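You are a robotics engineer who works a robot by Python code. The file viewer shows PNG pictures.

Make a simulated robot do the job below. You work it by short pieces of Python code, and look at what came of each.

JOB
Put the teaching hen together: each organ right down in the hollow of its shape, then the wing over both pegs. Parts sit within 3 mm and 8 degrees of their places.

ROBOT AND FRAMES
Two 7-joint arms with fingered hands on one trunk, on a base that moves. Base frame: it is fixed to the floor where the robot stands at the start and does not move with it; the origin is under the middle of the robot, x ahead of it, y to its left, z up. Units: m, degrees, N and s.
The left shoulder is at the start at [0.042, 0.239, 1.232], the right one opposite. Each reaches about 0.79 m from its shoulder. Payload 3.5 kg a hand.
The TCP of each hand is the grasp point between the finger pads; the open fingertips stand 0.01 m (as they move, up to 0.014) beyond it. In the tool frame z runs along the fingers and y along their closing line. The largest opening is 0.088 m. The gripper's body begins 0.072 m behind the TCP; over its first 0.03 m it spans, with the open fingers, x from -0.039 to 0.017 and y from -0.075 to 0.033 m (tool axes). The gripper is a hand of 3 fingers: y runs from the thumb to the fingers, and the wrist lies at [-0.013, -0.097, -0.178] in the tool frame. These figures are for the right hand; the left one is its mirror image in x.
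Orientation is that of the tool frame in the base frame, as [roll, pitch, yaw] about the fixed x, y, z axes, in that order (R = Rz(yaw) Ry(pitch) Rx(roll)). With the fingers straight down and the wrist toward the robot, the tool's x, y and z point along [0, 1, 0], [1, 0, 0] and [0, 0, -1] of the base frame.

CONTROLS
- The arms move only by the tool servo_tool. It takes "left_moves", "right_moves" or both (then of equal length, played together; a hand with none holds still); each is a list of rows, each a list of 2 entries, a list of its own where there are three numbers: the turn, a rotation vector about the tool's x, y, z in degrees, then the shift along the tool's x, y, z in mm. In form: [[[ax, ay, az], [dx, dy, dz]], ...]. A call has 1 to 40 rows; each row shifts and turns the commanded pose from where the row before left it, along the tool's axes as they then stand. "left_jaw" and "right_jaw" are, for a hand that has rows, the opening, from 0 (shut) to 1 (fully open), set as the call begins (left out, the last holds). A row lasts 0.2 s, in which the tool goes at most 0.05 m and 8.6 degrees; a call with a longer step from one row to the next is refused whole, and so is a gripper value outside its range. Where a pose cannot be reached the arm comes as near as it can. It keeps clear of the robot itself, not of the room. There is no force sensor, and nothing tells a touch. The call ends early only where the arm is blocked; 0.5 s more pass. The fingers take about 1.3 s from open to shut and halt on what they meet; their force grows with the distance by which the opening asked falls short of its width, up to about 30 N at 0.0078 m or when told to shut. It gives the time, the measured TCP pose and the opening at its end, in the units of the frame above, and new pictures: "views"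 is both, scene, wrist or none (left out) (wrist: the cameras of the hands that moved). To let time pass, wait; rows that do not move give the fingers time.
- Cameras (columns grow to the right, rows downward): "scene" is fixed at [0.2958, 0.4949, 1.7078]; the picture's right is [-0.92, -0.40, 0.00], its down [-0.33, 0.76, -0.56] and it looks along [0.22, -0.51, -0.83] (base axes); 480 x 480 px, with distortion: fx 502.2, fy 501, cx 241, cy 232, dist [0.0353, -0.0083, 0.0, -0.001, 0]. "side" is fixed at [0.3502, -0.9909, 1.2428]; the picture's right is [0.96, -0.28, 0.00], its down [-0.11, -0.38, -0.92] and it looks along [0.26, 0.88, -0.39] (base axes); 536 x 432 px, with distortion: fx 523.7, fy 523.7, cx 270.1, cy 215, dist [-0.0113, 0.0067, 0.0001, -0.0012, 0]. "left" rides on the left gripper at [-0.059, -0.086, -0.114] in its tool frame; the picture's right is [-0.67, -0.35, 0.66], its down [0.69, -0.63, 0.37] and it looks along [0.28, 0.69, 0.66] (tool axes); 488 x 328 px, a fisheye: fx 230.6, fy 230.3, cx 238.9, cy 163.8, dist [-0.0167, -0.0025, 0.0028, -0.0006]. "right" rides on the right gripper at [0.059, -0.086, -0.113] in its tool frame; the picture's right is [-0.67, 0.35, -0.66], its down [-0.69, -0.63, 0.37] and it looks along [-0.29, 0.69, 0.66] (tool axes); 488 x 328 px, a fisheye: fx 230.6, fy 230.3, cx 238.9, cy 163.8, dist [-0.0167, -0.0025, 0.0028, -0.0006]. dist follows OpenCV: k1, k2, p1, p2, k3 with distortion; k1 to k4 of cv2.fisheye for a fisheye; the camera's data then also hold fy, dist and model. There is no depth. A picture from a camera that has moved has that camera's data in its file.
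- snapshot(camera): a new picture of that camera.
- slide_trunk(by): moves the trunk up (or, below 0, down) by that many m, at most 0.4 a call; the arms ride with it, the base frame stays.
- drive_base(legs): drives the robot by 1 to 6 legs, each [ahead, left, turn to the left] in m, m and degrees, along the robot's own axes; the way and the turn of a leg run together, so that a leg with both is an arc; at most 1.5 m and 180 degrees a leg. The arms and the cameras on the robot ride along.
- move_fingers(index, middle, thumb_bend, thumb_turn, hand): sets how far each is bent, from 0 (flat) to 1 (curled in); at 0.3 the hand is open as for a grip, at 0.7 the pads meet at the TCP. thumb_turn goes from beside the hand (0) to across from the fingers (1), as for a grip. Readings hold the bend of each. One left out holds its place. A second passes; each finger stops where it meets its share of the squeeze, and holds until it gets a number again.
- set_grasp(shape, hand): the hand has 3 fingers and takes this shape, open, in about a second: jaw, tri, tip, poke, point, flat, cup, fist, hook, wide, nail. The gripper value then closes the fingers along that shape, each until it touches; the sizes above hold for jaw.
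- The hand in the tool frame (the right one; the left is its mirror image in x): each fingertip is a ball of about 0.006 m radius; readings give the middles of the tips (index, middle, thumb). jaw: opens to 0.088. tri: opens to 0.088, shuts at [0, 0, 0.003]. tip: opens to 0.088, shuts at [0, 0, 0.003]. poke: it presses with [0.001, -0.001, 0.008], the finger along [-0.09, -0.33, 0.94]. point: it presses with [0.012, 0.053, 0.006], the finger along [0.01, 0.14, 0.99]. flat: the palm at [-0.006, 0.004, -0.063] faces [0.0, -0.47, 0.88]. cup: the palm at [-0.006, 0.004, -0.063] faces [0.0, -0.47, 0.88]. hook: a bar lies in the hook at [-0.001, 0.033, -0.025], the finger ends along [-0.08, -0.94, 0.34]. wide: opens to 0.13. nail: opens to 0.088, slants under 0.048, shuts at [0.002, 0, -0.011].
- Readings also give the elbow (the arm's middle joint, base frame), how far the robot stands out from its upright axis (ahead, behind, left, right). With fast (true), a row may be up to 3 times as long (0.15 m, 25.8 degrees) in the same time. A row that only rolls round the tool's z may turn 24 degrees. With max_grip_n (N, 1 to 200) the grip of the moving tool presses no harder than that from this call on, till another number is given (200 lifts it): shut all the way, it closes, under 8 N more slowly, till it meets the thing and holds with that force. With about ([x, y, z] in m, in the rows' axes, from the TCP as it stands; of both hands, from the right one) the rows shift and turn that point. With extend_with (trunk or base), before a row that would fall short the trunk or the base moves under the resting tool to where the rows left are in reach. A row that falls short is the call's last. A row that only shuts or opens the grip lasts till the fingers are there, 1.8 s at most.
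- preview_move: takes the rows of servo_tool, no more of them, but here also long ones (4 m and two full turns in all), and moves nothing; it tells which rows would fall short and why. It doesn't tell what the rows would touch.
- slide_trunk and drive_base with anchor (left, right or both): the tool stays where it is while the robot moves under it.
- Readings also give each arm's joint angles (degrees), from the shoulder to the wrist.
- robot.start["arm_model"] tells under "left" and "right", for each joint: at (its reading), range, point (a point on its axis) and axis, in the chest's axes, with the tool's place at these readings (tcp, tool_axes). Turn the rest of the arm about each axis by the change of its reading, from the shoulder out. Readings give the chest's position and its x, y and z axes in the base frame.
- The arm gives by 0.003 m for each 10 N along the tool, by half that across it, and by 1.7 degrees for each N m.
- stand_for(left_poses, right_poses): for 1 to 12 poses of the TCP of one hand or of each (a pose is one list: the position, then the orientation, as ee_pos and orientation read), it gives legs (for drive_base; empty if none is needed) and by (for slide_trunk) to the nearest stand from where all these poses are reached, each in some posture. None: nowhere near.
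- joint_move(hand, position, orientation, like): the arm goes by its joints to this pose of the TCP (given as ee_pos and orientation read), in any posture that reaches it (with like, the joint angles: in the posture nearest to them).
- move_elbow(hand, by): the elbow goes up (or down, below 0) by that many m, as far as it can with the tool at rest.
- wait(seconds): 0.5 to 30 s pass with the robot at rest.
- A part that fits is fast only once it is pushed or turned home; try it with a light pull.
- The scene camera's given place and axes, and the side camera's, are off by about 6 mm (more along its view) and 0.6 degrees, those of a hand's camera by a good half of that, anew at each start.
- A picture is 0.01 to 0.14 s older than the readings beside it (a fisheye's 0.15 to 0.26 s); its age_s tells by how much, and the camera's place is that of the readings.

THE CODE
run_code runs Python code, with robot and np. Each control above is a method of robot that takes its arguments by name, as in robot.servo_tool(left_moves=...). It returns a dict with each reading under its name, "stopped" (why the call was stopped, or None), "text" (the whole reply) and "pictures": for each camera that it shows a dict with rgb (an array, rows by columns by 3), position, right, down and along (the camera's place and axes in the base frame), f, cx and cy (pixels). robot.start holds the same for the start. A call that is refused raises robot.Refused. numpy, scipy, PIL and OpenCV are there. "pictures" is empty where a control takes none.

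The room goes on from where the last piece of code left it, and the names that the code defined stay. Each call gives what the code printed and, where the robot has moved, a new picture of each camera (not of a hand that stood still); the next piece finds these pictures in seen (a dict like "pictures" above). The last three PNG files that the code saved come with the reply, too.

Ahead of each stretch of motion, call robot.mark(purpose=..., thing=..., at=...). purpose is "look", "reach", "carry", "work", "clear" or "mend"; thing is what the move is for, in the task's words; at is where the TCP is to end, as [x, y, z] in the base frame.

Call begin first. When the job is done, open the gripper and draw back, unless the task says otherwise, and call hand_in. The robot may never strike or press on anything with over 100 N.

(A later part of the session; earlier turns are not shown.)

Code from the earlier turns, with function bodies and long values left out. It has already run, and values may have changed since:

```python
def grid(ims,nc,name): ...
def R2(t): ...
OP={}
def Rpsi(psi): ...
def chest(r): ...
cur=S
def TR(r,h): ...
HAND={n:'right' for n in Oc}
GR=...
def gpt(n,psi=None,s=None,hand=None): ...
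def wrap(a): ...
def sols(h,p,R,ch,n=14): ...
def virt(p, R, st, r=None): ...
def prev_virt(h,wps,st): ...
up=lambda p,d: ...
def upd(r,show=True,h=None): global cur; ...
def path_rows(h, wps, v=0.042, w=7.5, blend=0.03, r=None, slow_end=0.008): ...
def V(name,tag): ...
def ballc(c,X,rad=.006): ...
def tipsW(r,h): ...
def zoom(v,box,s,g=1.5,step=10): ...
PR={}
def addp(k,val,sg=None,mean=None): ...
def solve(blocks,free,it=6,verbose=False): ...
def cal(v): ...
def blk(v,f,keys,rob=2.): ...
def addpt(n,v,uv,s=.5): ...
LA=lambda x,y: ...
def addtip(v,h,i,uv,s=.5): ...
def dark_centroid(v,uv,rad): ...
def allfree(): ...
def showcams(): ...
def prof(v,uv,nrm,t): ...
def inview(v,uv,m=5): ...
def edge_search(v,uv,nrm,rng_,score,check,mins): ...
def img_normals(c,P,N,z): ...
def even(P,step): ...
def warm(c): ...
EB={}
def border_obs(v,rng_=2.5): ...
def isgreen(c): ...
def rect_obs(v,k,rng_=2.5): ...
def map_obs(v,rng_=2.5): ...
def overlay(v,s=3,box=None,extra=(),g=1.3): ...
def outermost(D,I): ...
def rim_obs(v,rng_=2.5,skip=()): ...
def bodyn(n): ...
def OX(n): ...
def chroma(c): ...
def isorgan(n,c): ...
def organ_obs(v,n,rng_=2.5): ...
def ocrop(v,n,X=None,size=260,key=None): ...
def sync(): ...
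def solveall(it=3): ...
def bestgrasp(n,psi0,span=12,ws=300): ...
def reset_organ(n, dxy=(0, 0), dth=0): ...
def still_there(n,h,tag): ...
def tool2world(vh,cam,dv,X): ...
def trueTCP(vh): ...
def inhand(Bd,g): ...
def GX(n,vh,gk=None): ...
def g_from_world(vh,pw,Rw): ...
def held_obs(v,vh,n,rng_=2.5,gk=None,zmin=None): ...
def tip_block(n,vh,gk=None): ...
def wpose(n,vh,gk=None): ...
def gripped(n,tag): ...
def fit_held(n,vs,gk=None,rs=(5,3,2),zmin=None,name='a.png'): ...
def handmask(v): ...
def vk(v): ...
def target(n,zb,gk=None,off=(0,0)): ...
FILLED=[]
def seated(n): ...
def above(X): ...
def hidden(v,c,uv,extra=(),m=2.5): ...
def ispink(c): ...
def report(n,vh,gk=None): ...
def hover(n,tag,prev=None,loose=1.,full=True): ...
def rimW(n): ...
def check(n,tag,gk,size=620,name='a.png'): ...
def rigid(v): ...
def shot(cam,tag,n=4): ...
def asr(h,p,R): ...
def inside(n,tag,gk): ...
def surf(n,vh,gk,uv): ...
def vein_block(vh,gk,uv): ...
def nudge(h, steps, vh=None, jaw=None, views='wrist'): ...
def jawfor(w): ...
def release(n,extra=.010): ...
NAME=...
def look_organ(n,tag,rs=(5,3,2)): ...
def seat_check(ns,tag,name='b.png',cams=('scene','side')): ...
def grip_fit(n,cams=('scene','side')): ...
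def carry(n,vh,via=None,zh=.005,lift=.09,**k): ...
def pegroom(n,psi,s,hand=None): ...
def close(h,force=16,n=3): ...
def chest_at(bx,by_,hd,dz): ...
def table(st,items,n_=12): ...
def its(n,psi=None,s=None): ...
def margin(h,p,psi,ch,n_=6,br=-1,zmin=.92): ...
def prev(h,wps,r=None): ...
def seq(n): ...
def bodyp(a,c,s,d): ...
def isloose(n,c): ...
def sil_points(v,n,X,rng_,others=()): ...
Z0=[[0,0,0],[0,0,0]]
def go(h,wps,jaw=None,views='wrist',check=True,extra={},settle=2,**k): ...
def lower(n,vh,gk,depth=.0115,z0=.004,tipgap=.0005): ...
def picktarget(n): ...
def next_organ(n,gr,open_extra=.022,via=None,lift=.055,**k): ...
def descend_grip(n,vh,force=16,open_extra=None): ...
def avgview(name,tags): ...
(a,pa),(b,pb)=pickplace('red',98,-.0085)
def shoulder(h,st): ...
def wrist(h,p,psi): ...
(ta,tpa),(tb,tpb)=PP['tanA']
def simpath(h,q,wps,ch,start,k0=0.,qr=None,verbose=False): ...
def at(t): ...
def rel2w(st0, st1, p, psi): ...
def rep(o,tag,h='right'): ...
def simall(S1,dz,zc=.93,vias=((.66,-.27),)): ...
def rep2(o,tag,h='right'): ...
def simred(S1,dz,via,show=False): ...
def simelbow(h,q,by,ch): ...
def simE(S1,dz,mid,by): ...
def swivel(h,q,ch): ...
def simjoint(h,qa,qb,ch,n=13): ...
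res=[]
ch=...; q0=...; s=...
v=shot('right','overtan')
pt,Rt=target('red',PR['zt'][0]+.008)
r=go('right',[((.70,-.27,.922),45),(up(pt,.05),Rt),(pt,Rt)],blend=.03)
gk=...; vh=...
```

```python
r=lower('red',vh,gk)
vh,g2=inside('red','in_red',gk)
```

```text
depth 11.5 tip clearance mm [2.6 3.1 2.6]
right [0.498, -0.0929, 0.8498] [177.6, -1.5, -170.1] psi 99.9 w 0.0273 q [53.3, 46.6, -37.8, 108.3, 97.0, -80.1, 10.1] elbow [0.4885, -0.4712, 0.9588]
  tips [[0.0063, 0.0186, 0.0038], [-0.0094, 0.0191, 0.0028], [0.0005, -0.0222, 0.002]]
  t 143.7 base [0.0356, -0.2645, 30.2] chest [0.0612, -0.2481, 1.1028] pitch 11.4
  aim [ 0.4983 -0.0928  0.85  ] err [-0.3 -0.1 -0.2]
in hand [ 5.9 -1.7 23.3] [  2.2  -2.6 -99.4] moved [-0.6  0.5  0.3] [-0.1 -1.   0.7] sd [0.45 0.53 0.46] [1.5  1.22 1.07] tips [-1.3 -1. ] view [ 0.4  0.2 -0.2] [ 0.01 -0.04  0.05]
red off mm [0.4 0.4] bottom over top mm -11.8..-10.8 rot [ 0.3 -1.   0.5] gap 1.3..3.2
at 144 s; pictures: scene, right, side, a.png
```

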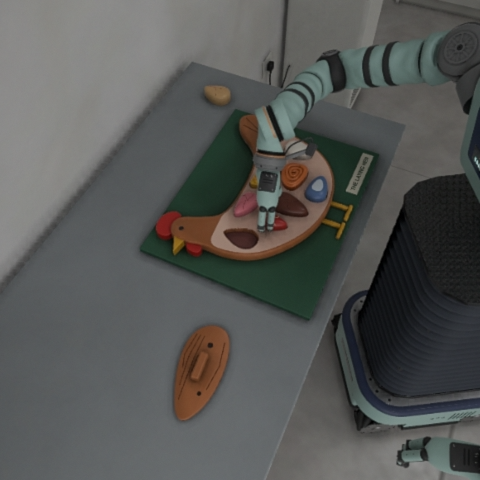

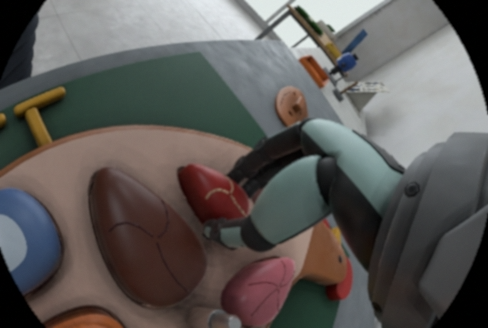

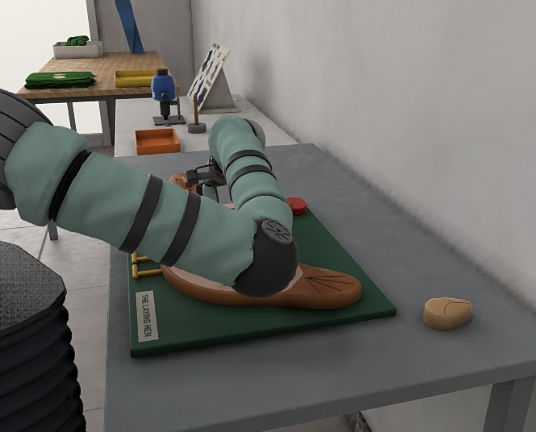

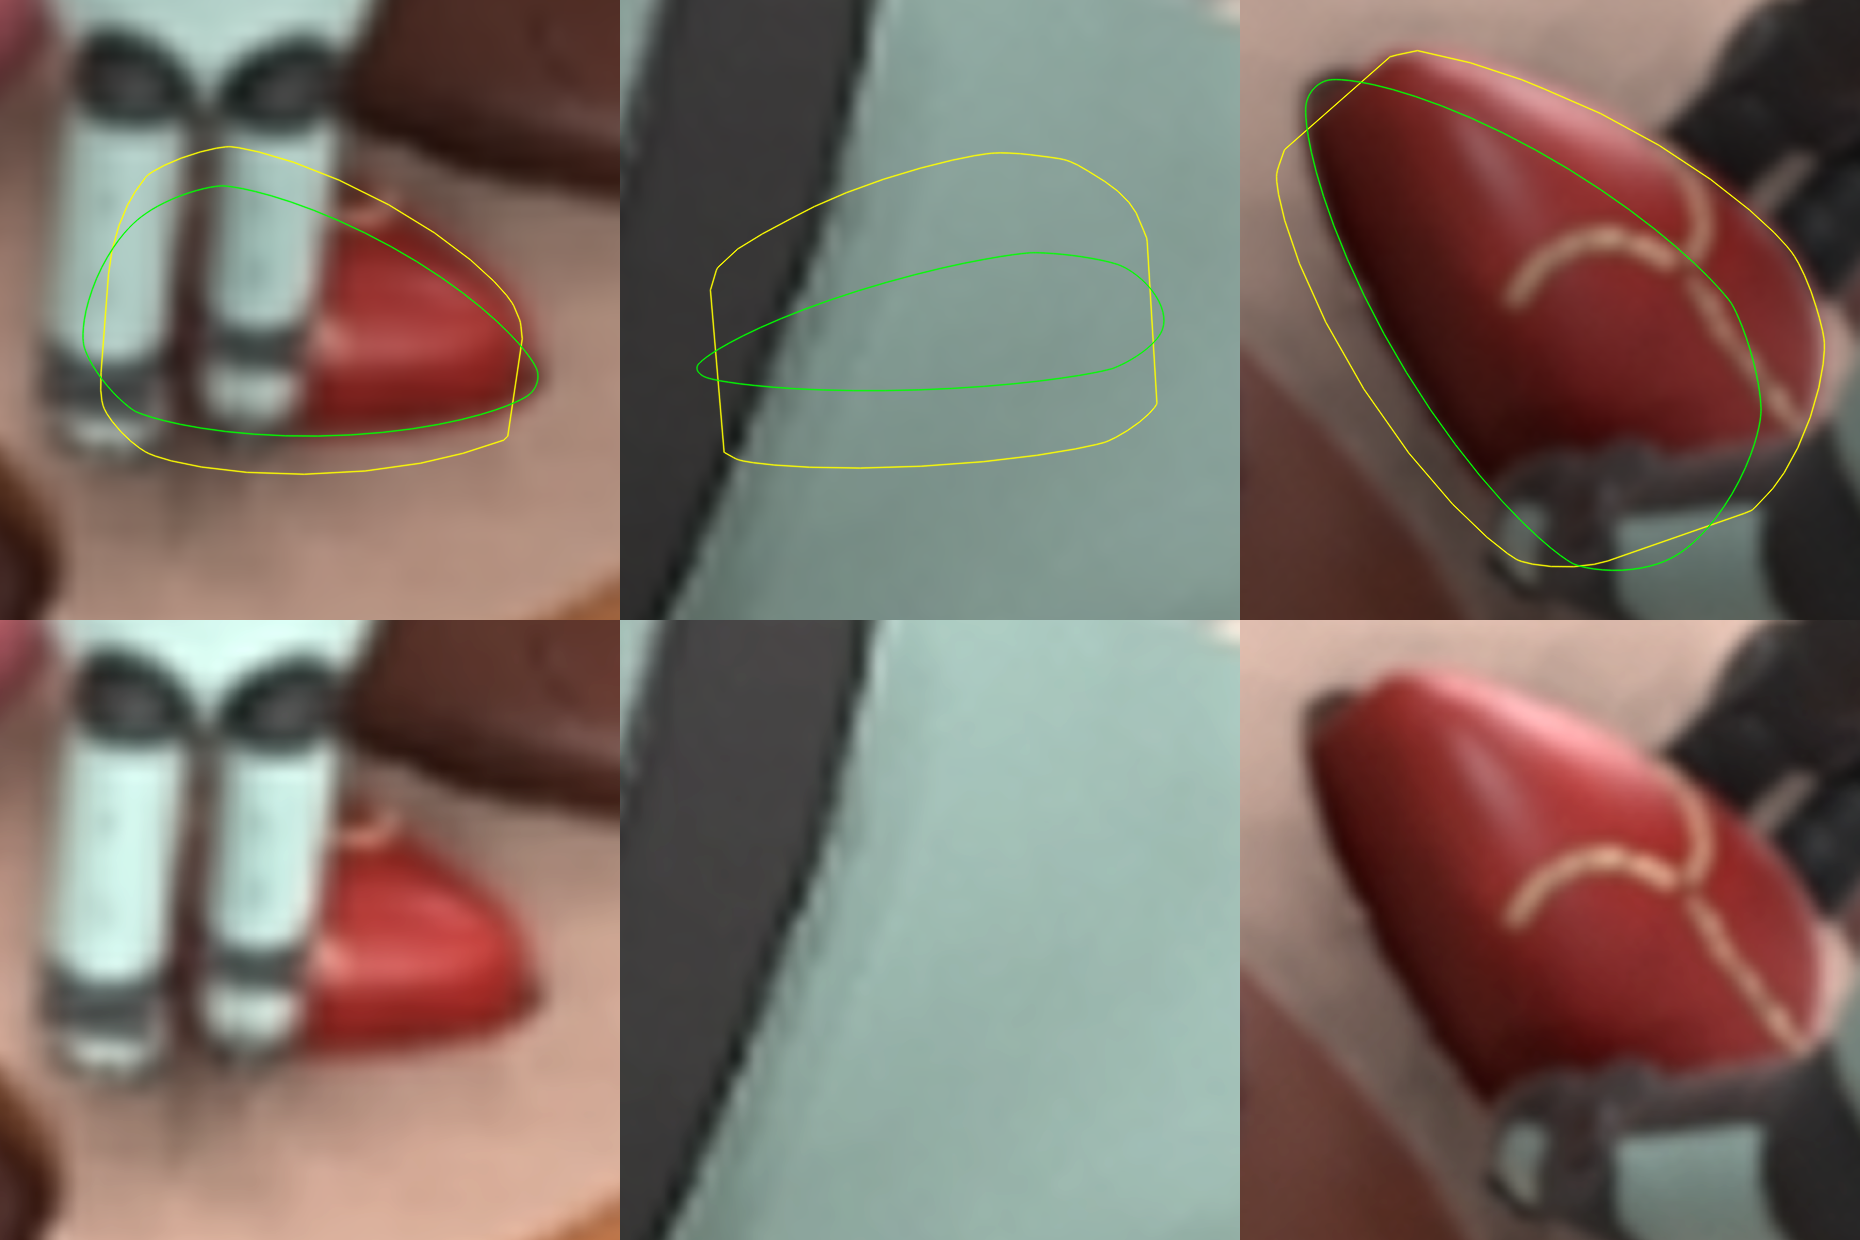

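```python
def release_up(n,extra,dz=.035):
    h=HAND[n]; p,R=TR(cur,h); robot.mark(purpose='clear',thing=NAME[n],at=[float(v) for v in up(p,dz)])
    d=R.T@np.array([0,0,dz*1000]); rows=[Z0]+[[[0,0,0],list(map(float,d*f))] for f in(.2,.35,.45)]
    r=robot.servo_tool(**{h+'_moves':rows,h+'_jaw':jawfor(gpt(n)[1]+extra)}); upd(r,h=h); FILLED.append(n)
v=V('right','overtan'); old=OP['tan'].copy()
map_obs(v,3); solve(list(EB.values()),[vk(v)],3)
for rg_ in(5,3,2): organ_obs(v,'tan',rg_); solve(list(EB.values()),[vk(v),'o_tan'],3)
solveall(2); sync(); print('tan',OP['tan'],(OP['tan']-old)*[1000,1000,57.3],PR['s_tan'])
bestgrasp('tan',98,6)
ta,tpa=picktarget('tan'); s=TR(cur,'right')
rep(simpath('right',cur['right_joint angles'],[(up(s[0],.065),s[1]),(up(ta,.085),tpa),(ta,tpa)],chest(cur),s),'tan pick')
pv=prev('right',[(up(s[0],.065),s[1]),(up(ta,.08),tpa),(ta,tpa)]); print(pv)
if 'every row' in pv:
    release_up('red',.005)
    vh=next_organ('tan',GR['tan'],.022,lift=.03)
```

```text
tan [ 0.7836 -0.4461 -0.1062] [-0.1456  0.06   -0.0118] [0.0221 0.0082 0.01  ]
tan psi 98.0 s 11 ang [-1, 13, -11] df 0.3 ['red:17', 'red:62', 'red:67'] w 47.7
  tan pick     err 0.0003 minmarg 24 lowest elbow [ 0.495 -0.469  0.968] end q [58, 61, -19, 27, 131, -109, -60] [ 0.507 -0.517  1.031]
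every row is in reach
right [0.4982, -0.0926, 0.8854] [177.6, -1.5, -170.1] psi 99.9 w 0.0383 q [56.7, 48.0, -36.4, 109.7, 101.2, -83.5, 13.8] elbow [0.5001, -0.4677, 0.9781]
  tips [[0.0052, 0.0254, 0.0043], [-0.0087, 0.0245, 0.0028], [-0.0006, -0.0264, 0.0027]]
  t 145.9 base [0.0356, -0.2645, 30.2] chest [0.0607, -0.2497, 1.1025] pitch 11.3
right [0.7731, -0.4447, 0.8631] [-179.9, -0.1, -175.9] psi 94.1 w 0.0697 q [56.8, 65.1, -18.3, 35.9, 134.9, -112.6, -50.9] elbow [0.5008, -0.5385, 1.0403]
  tips [[0.0058, 0.0394, 0.0044], [-0.0088, 0.0398, 0.0039], [0.0005, -0.0413, 0.0033]]
  t 149.9 base [0.0356, -0.2645, 30.2] chest [0.0619, -0.2492, 1.104] pitch 11.4
  rows 17 err mm [ 0.6  0.7 -0.4] deg [-0.11  0.09  0.18]
tan [ 0.7833 -0.4461] -6.0 changed [-0.3 -0.   0.1] view [0.5 1.2 0.4] [0.022  0.0084 0.0103] 77
at 150 s; pictures: scene, right, side, a.png, b.png
```

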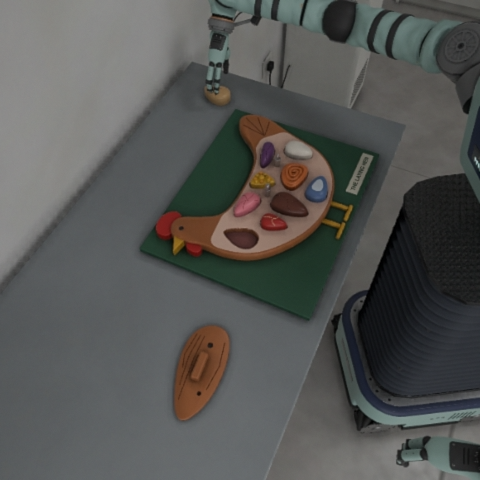

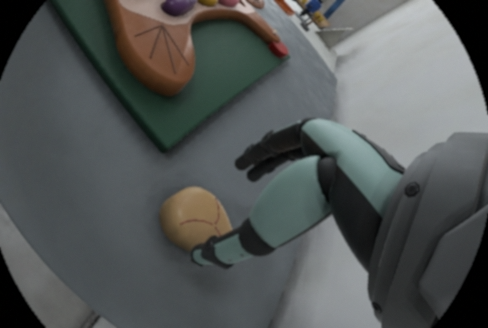

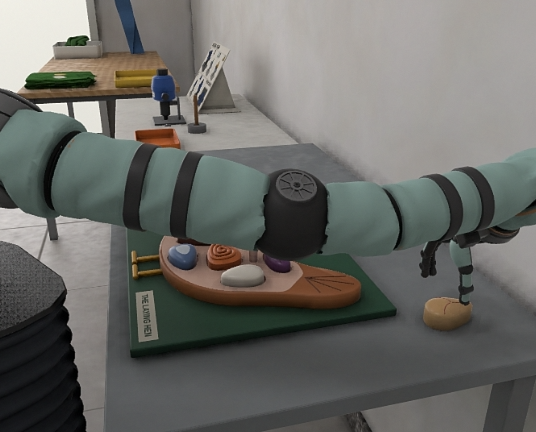

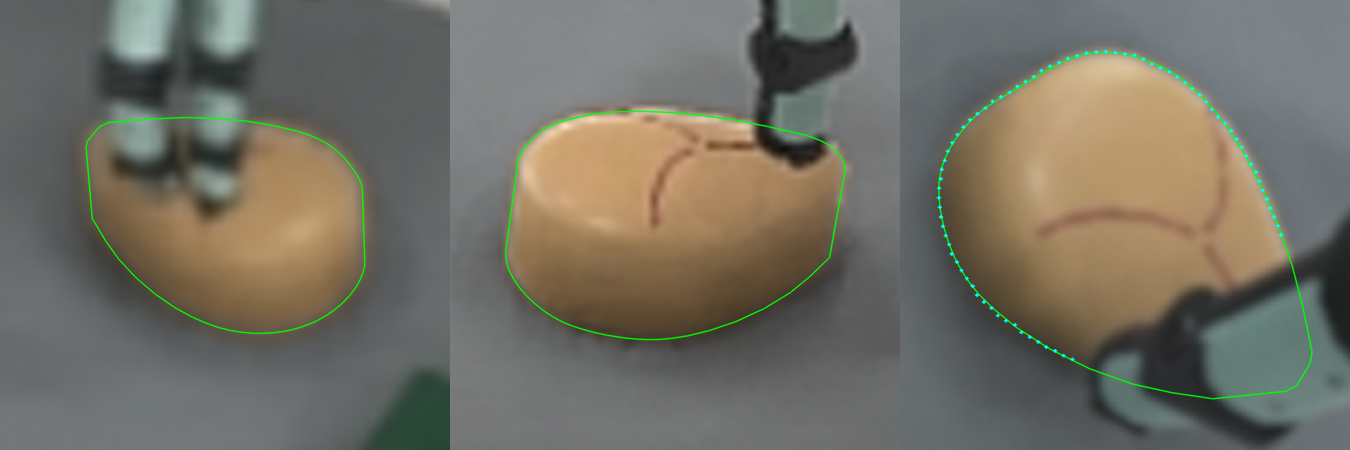

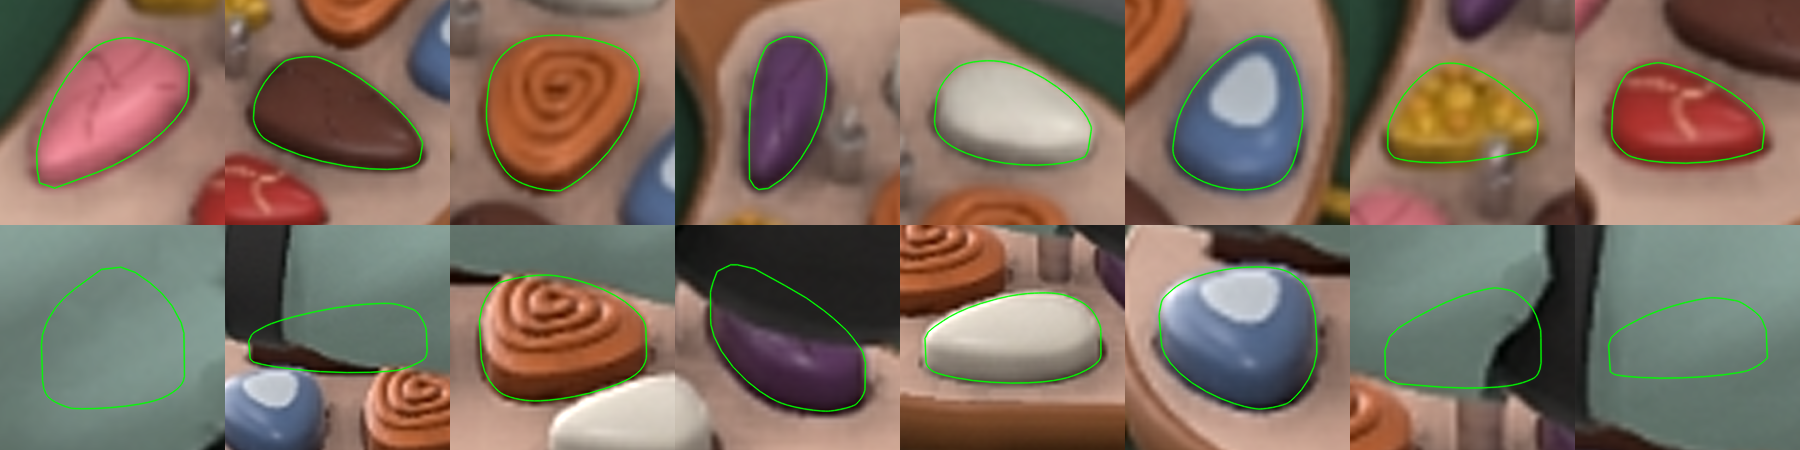

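```python
vh=descend_grip('tan',vh,16)
print(vh is not None)
if vh is not None:
    solveall(2); sync(); pt,Rt=target('tan',PR['zt'][0]+.007); s=TR(cur,'right')
    rep(simpath('right',cur['right_joint angles'],[(up(s[0],.09),s[1]),(up(pt,.05),Rt),(up(pt,-.018),Rt)],chest(cur),s),'tan place')
```

```text
true TCP [ 0.7735 -0.4454  0.8633]
right [0.7711, -0.4453, 0.8237] [-180.0, 0.0, -176.3] psi 93.7 w 0.0697 q [55.0, 62.0, -17.8, 32.5, 131.5, -108.4, -56.6] elbow [0.5044, -0.5355, 1.0258]
  tips [[0.0058, 0.0394, 0.0044], [-0.0088, 0.0398, 0.0039], [0.0005, -0.0413, 0.0033]]
  t 151.6 base [0.0356, -0.2645, 30.2] chest [0.0619, -0.2492, 1.104] pitch 11.4
  rows 7 err mm [-1.1  0.1  0.2] deg [-0.   -0.   -0.29]
in place? 65 points, median miss 1.75 px
right [0.7712, -0.4454, 0.8237] [-180.0, 0.0, -176.3] psi 93.7 w 0.0431 q [55.0, 62.0, -17.8, 32.5, 131.5, -108.4, -56.6] elbow [0.5044, -0.5355, 1.0258]
  tips [[0.0047, 0.0254, 0.0026], [-0.009, 0.027, 0.0025], [0.0008, -0.0299, 0.0025]]
  t 153.5 base [0.0356, -0.2645, 30.2] chest [0.0619, -0.2492, 1.104] pitch 11.4
in hand [-13.3  -6.9  22.6] [ -0.   -0.3 -97.7] moved [ 1.9 -1.3  0.7] [ 0.  -0.2  1.2] sd [0.17 0.32 0.38] [0.52 0.43 0.64] tips [-1.4  1.9] view [ 1.2 -0.5  0.8] [-0.05 -0.09  0.01]
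True
  tan place    err 0.0002 minmarg 25 lowest elbow [ 0.499 -0.405  0.969] end q [62, 38, -42, 94, 94, -82, 9] [ 0.499 -0.405  0.969]
at 154 s; pictures: scene, right, side, a.png
```

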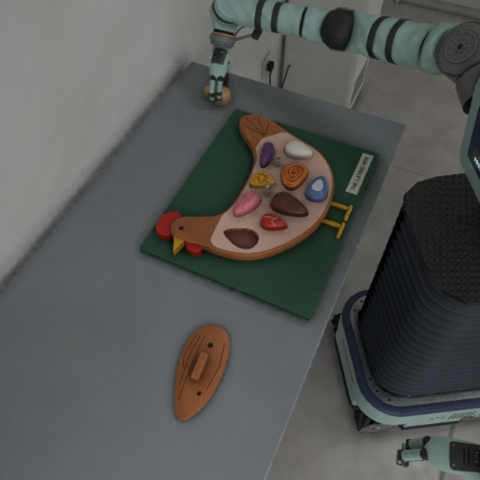

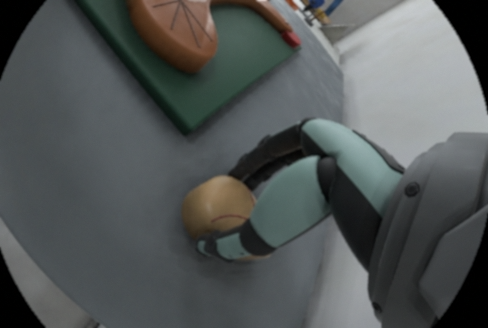

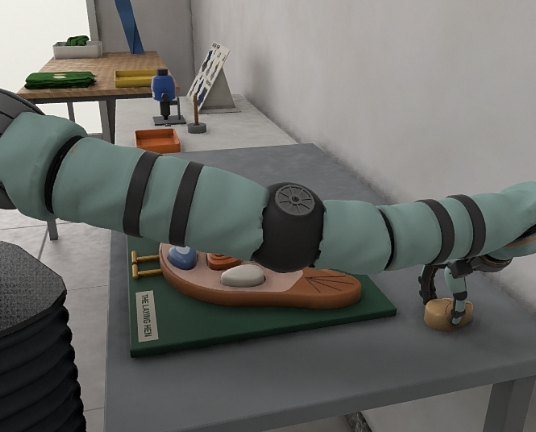

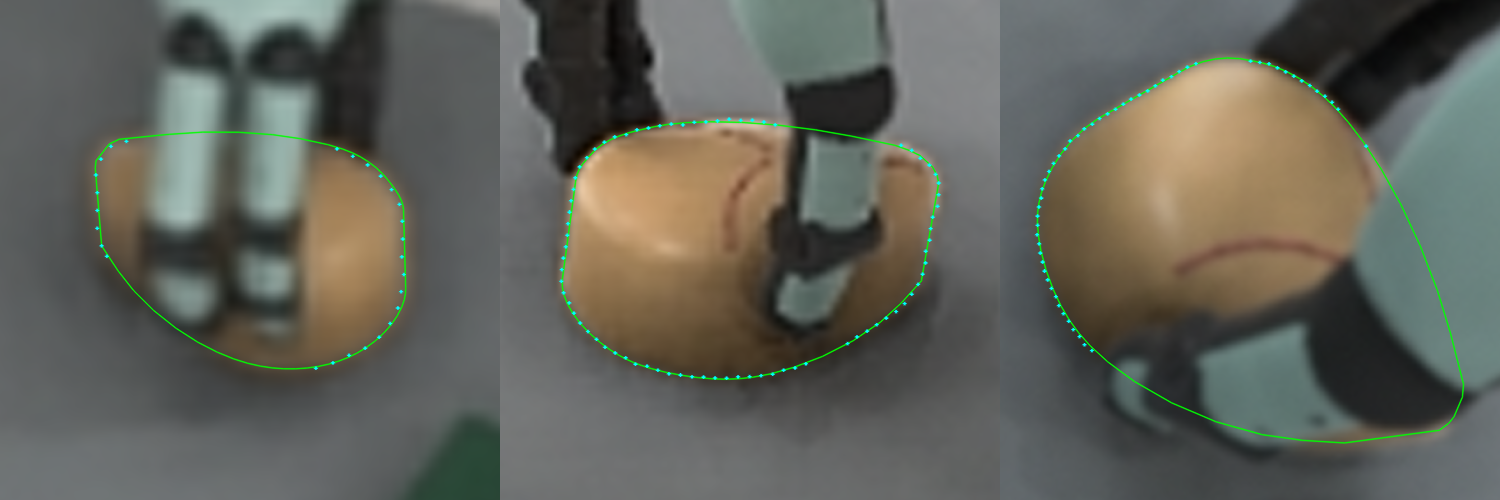

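```python
r=carry('tan',vh,zh=.008)
if r is not None:
    vh,gk=hover('tan','hov_tan'); check('tan','hov_tan',gk)
```

```text
right [0.5255, -0.0336, 0.87] [-179.7, -0.4, -172.3] psi 97.7 w 0.0404 q [64.5, 38.8, -41.7, 94.7, 96.4, -83.5, 12.1] elbow [0.5035, -0.404, 0.981]
  tips [[0.0063, 0.0244, 0.0038], [-0.0094, 0.0257, 0.0025], [0.0007, -0.0306, 0.0031]]
  t 158.1 base [0.0356, -0.2645, 30.2] chest [0.0618, -0.248, 1.1026] pitch 11.3
  rows 19 err mm [0.2 2.  1. ] deg [-0.21  0.07 -0.15]
in hand [-12.1  -6.1  22.7] [  0.3   1.7 -97.5] moved [1.3 0.8 0.4] [0.4 2.  0.4] sd [0.25 0.37 0.39] [1.27 0.86 0.93] tips [-0.7 -0.1] view [-0.1 -0.3  0.7] [ 0.    0.03 -0.05]
tan off mm [-1.4  2. ] bottom over top mm 6.0..8.9 rot [-1.   2.1  0.2] gap -0.7..4.3
scene [-4.5 -2.5  2.9] [-0.57  0.29 -0.33]
side [ 0.9 -0.6 -2.5] [ 0.05 -0.37 -0.12]
right [ 0.9  2.1 -2.1] [-0.3  -0.21  0.  ]
left [-4.5  1.3 -0.8] [ 0.22  0.09 -0.26]
at 158 s; pictures: scene, right, side, b.png, a.png
```

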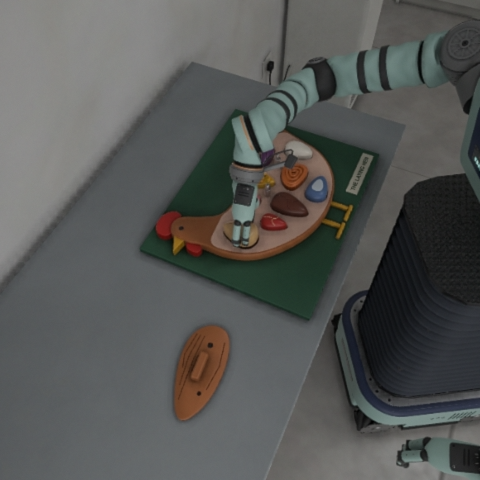

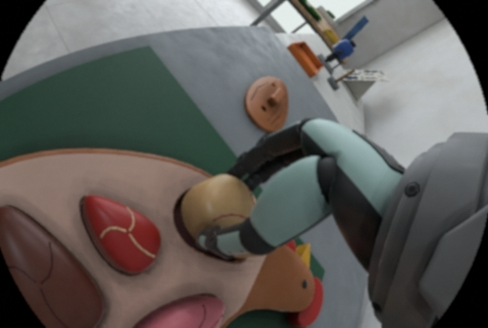

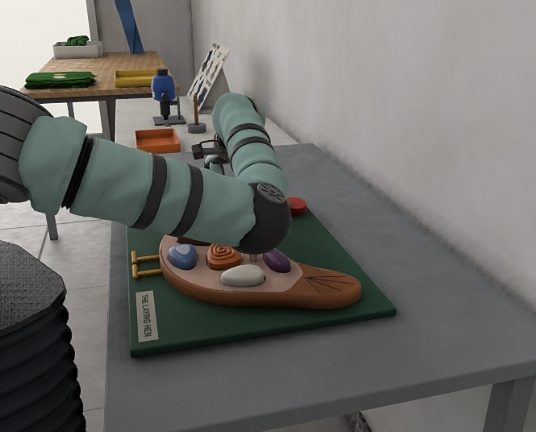

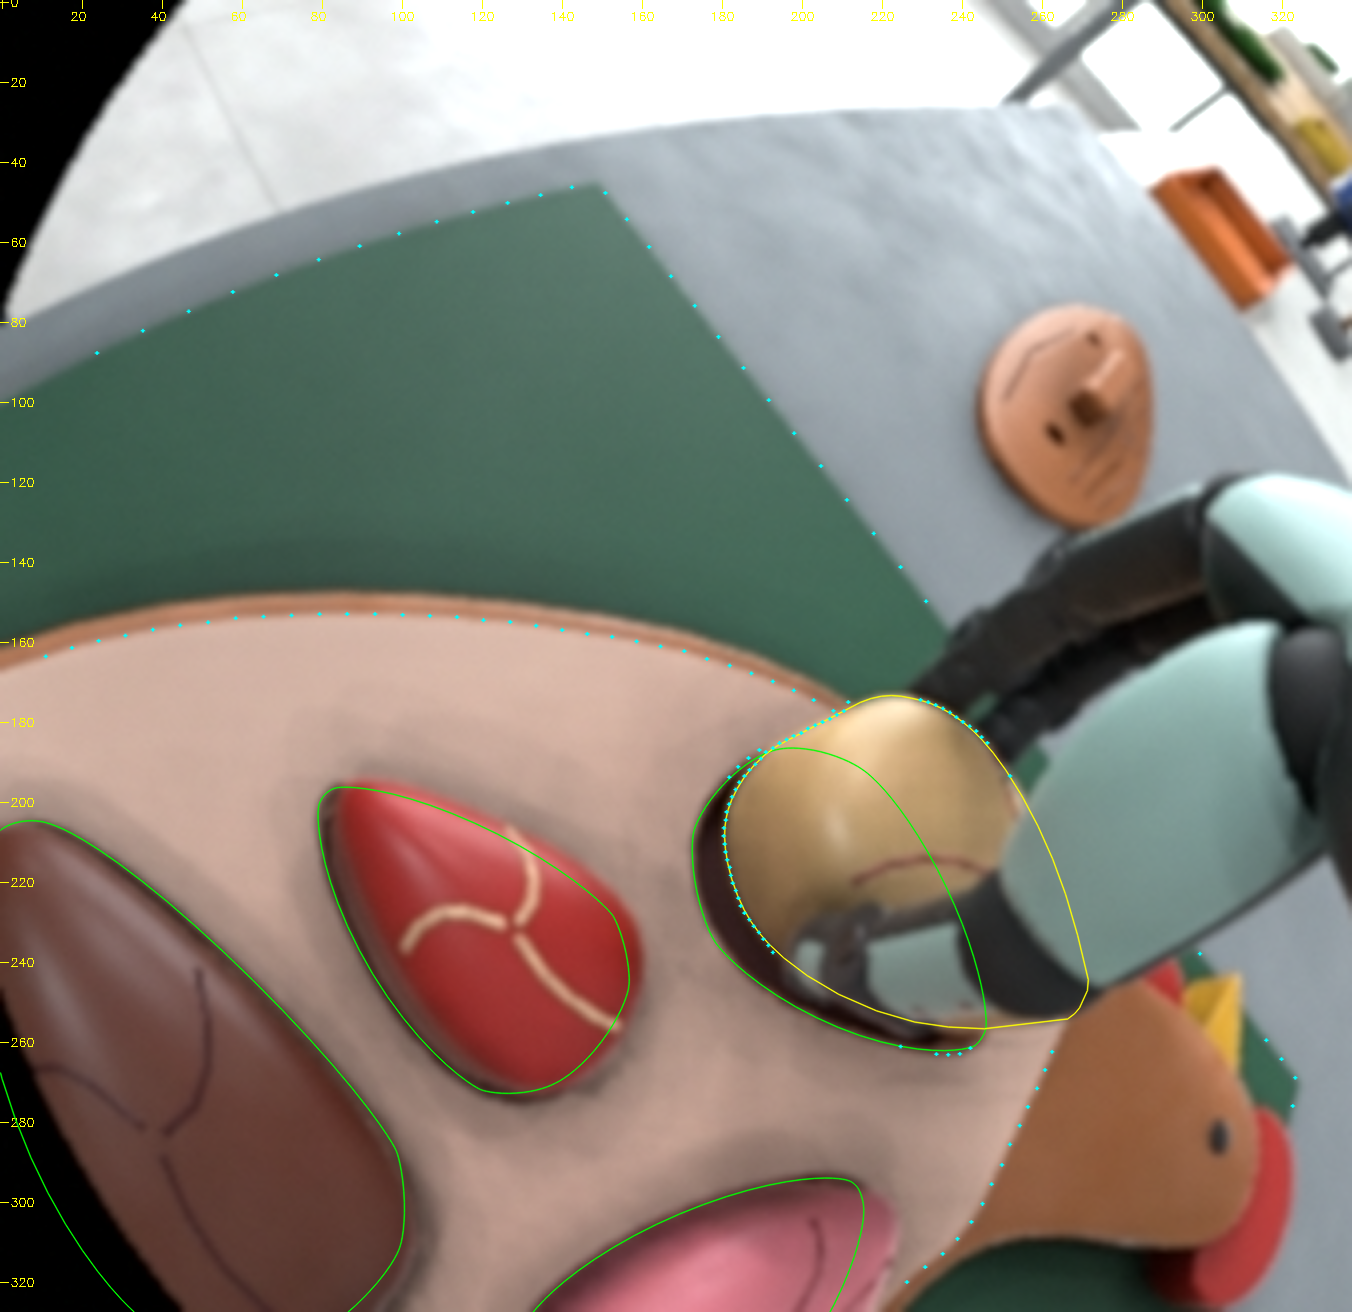

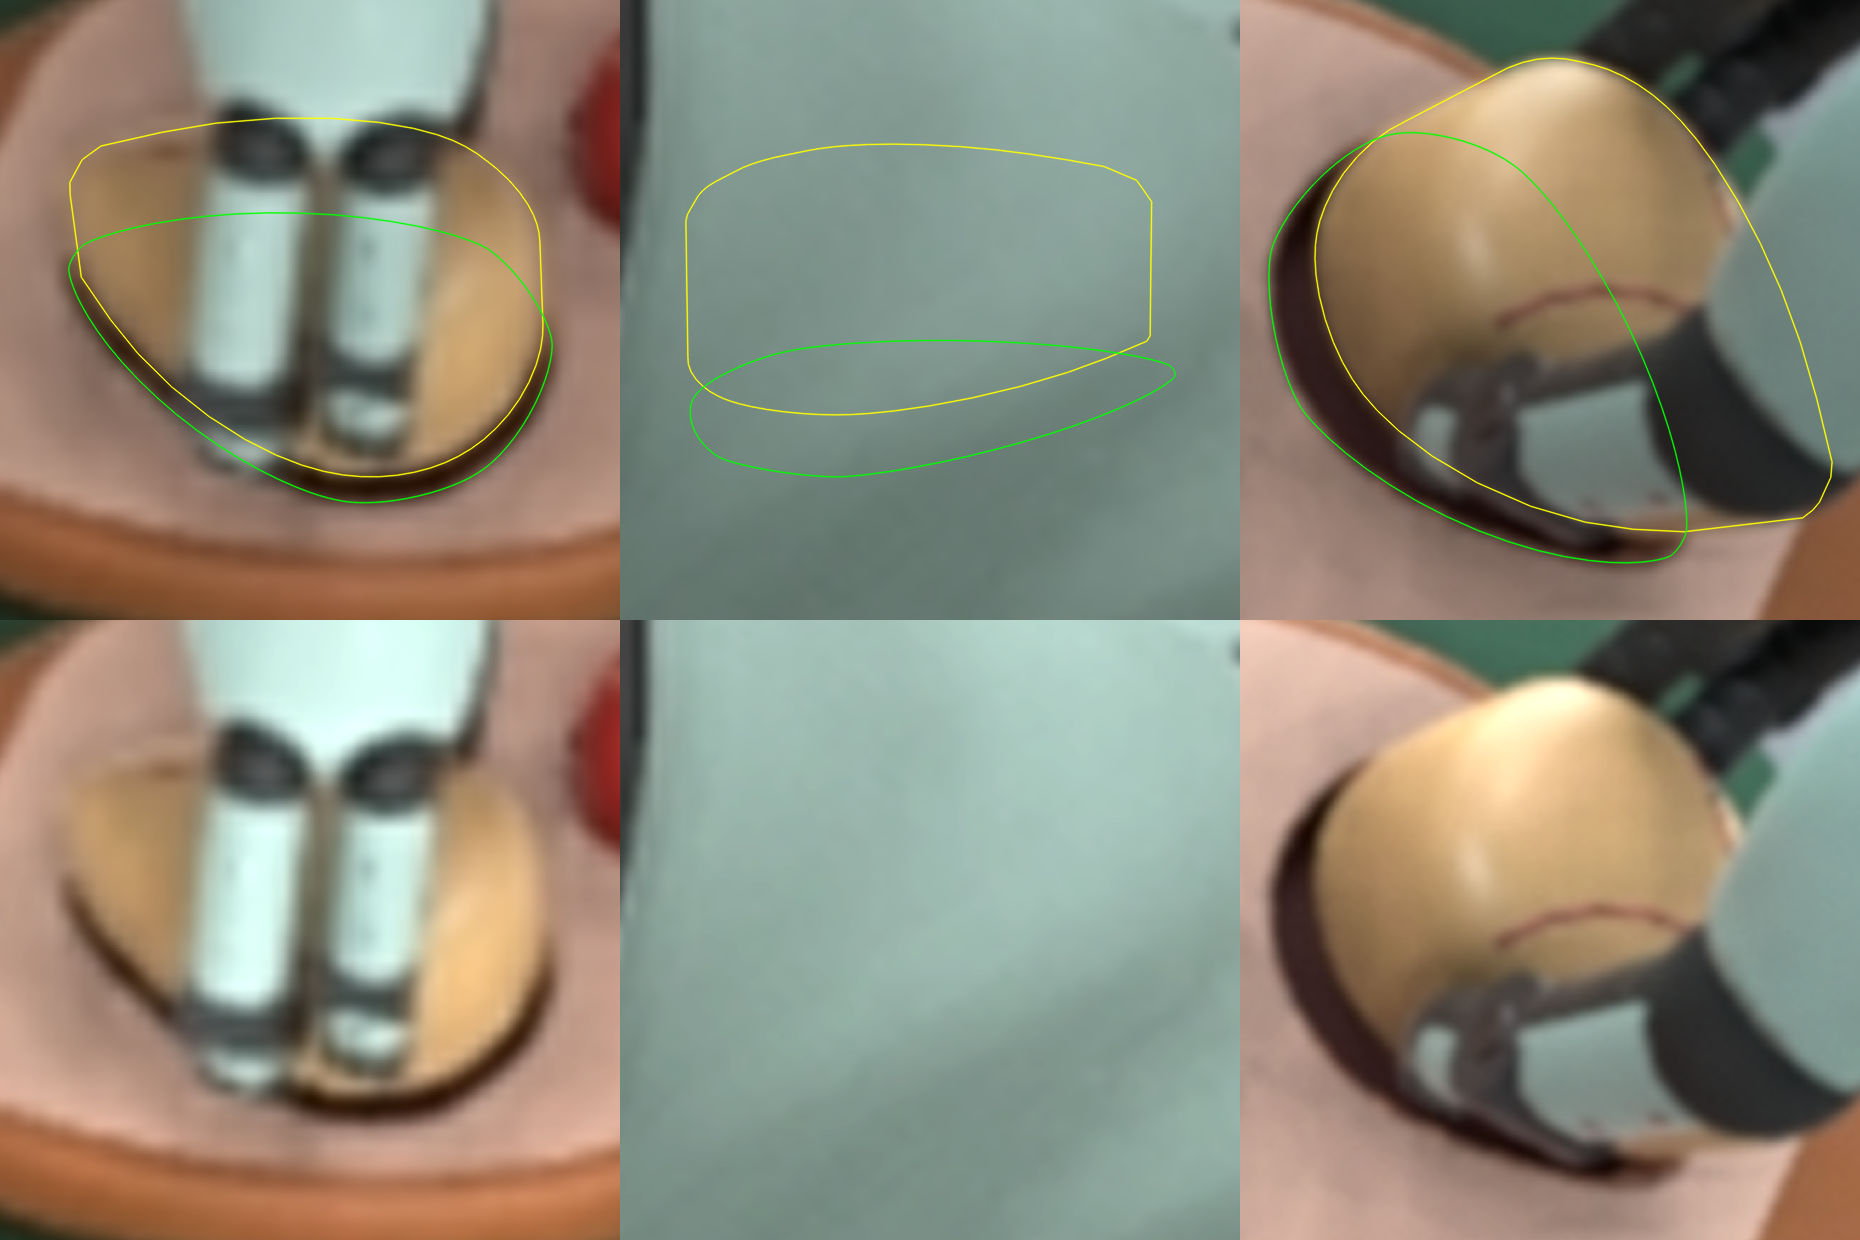

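```python
r=lower('tan',vh,gk,z0=.005)
vh,g2=inside('tan','in_tan',gk)
```

```text
depth 11.5 tip clearance mm [1.  2.8 1.5]
right [0.5237, -0.0351, 0.8524] [179.3, 1.7, -172.1] psi 97.9 w 0.0409 q [61.6, 38.5, -41.7, 95.9, 92.0, -80.5, 9.9] elbow [0.4994, -0.4136, 0.9681]
  tips [[0.0041, 0.0231, 0.0034], [-0.0098, 0.0249, 0.0018], [0.0026, -0.0305, 0.0025]]
  t 159.9 base [0.0356, -0.2646, 30.2] chest [0.0597, -0.2486, 1.1022] pitch 11.2
  aim [ 0.5259 -0.0363  0.8495] err [-2.2  1.2  2.9]
in hand [-13.6  -6.7  20.7] [  -0.6    0.5 -100.3] moved [-1.5 -0.6 -2. ] [-0.9 -1.2 -2.8] sd [0.46 0.41 0.5 ] [1.4  1.26 0.96] tips [-1.7 -0.6] view [ 0.3  0.6 -0.4] [ 0.07 -0.05 -0.03]
tan off mm [-0.1 -0.3] bottom over top mm -6.7..-5.0 rot [ 1.4 -1.  -2.4] gap 0.0..2.8
at 160 s; pictures: scene, right, side, a.png
```

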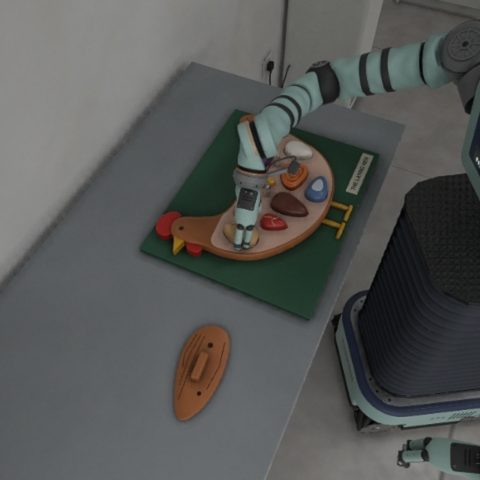

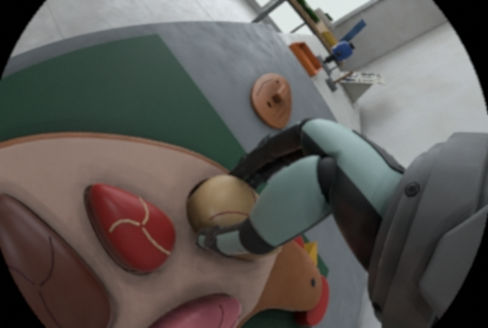

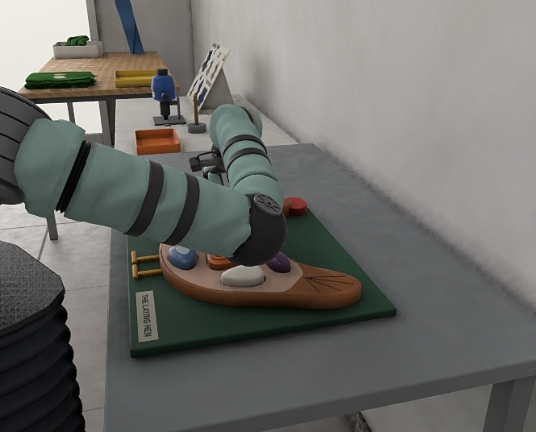

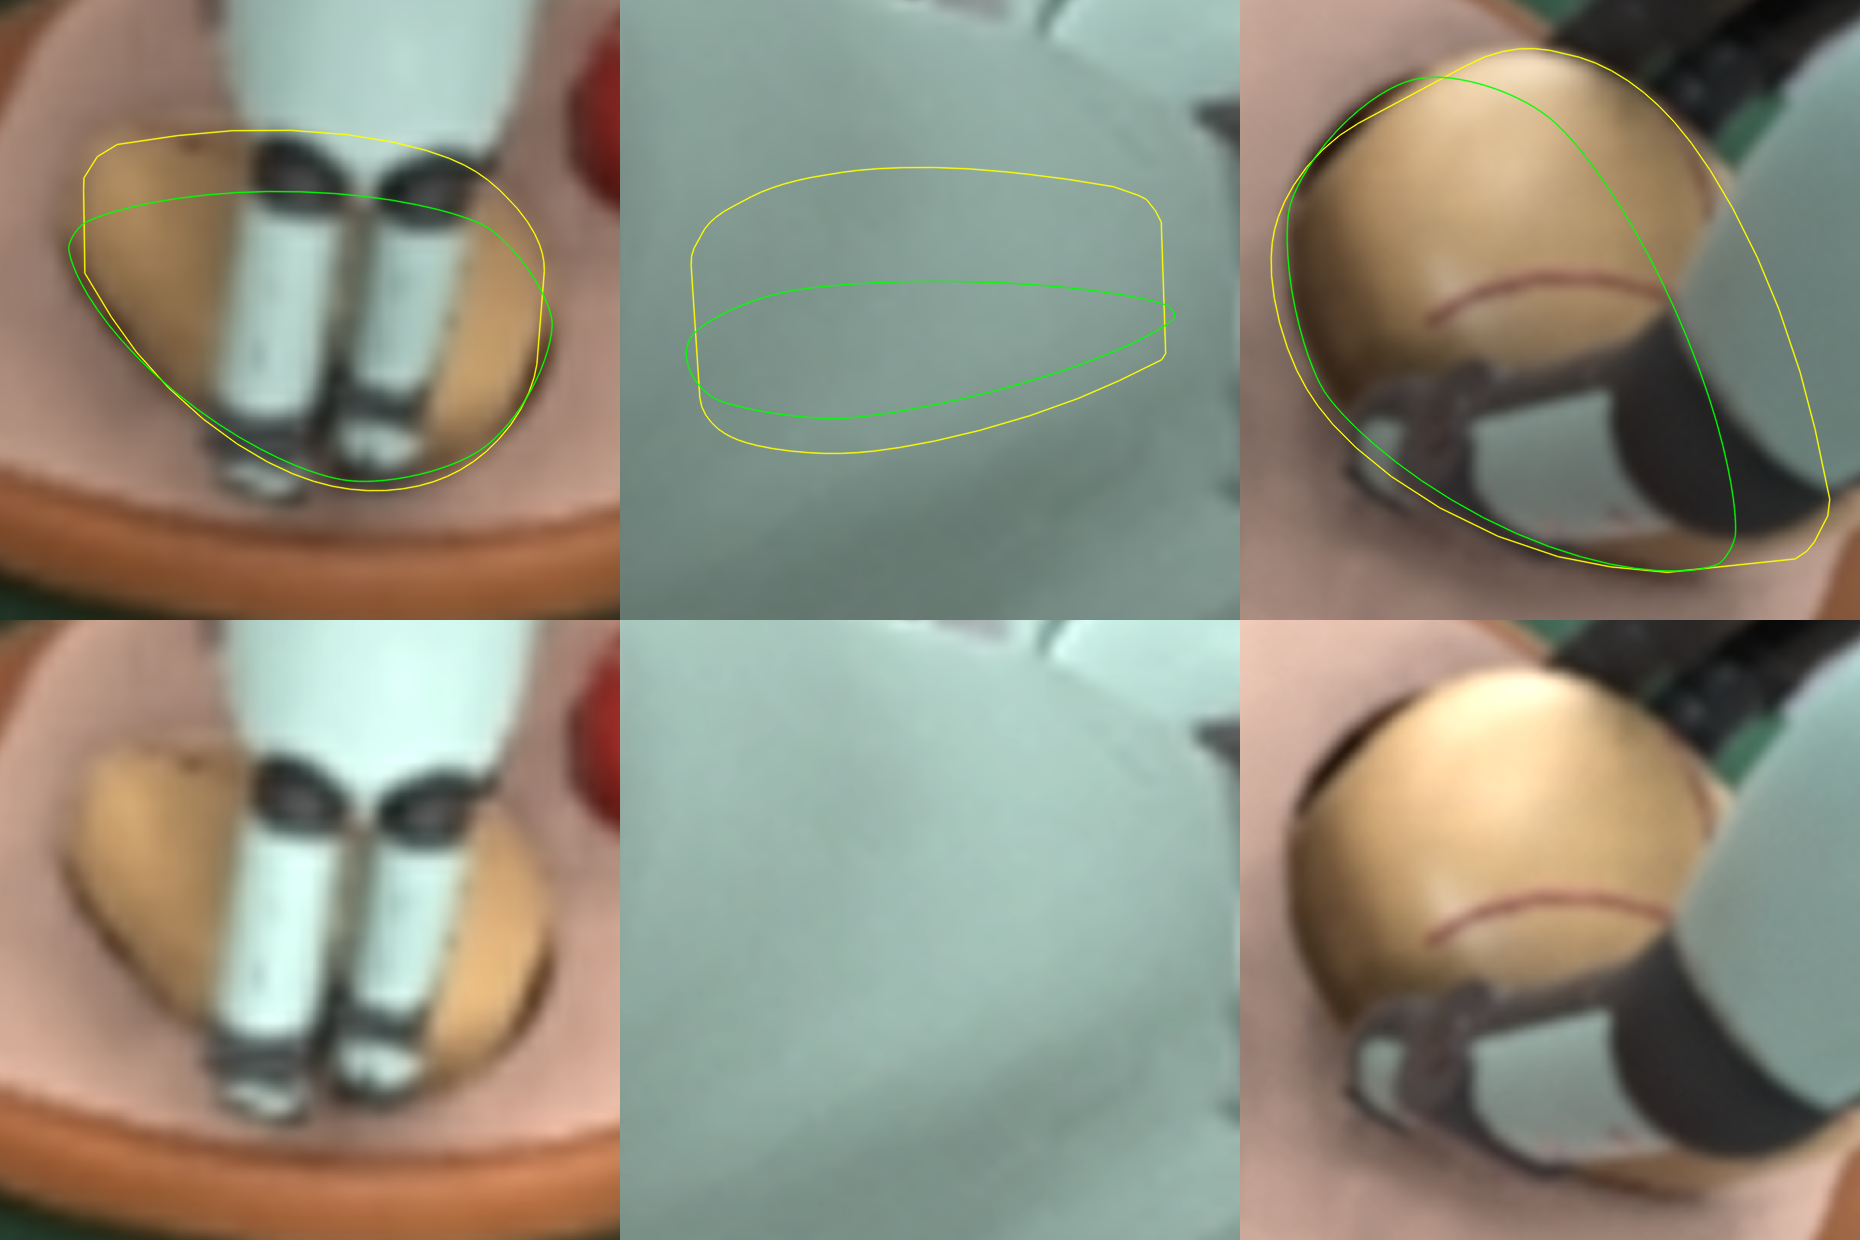

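```python
ims=[zoom(V('right',t),(165,160,285,275),5,1.3) for t in('grip_tan','hov_tan','in_tan')]
grid(ims,3,'a.png')
ims=[zoom(V('scene',t),(215,215,268,260),11,1.5,5) for t in('pretan','hov_tan','in_tan')]
grid(ims,3,'b.png')
```

```text
at 160 s; pictures: a.png, b.png
```

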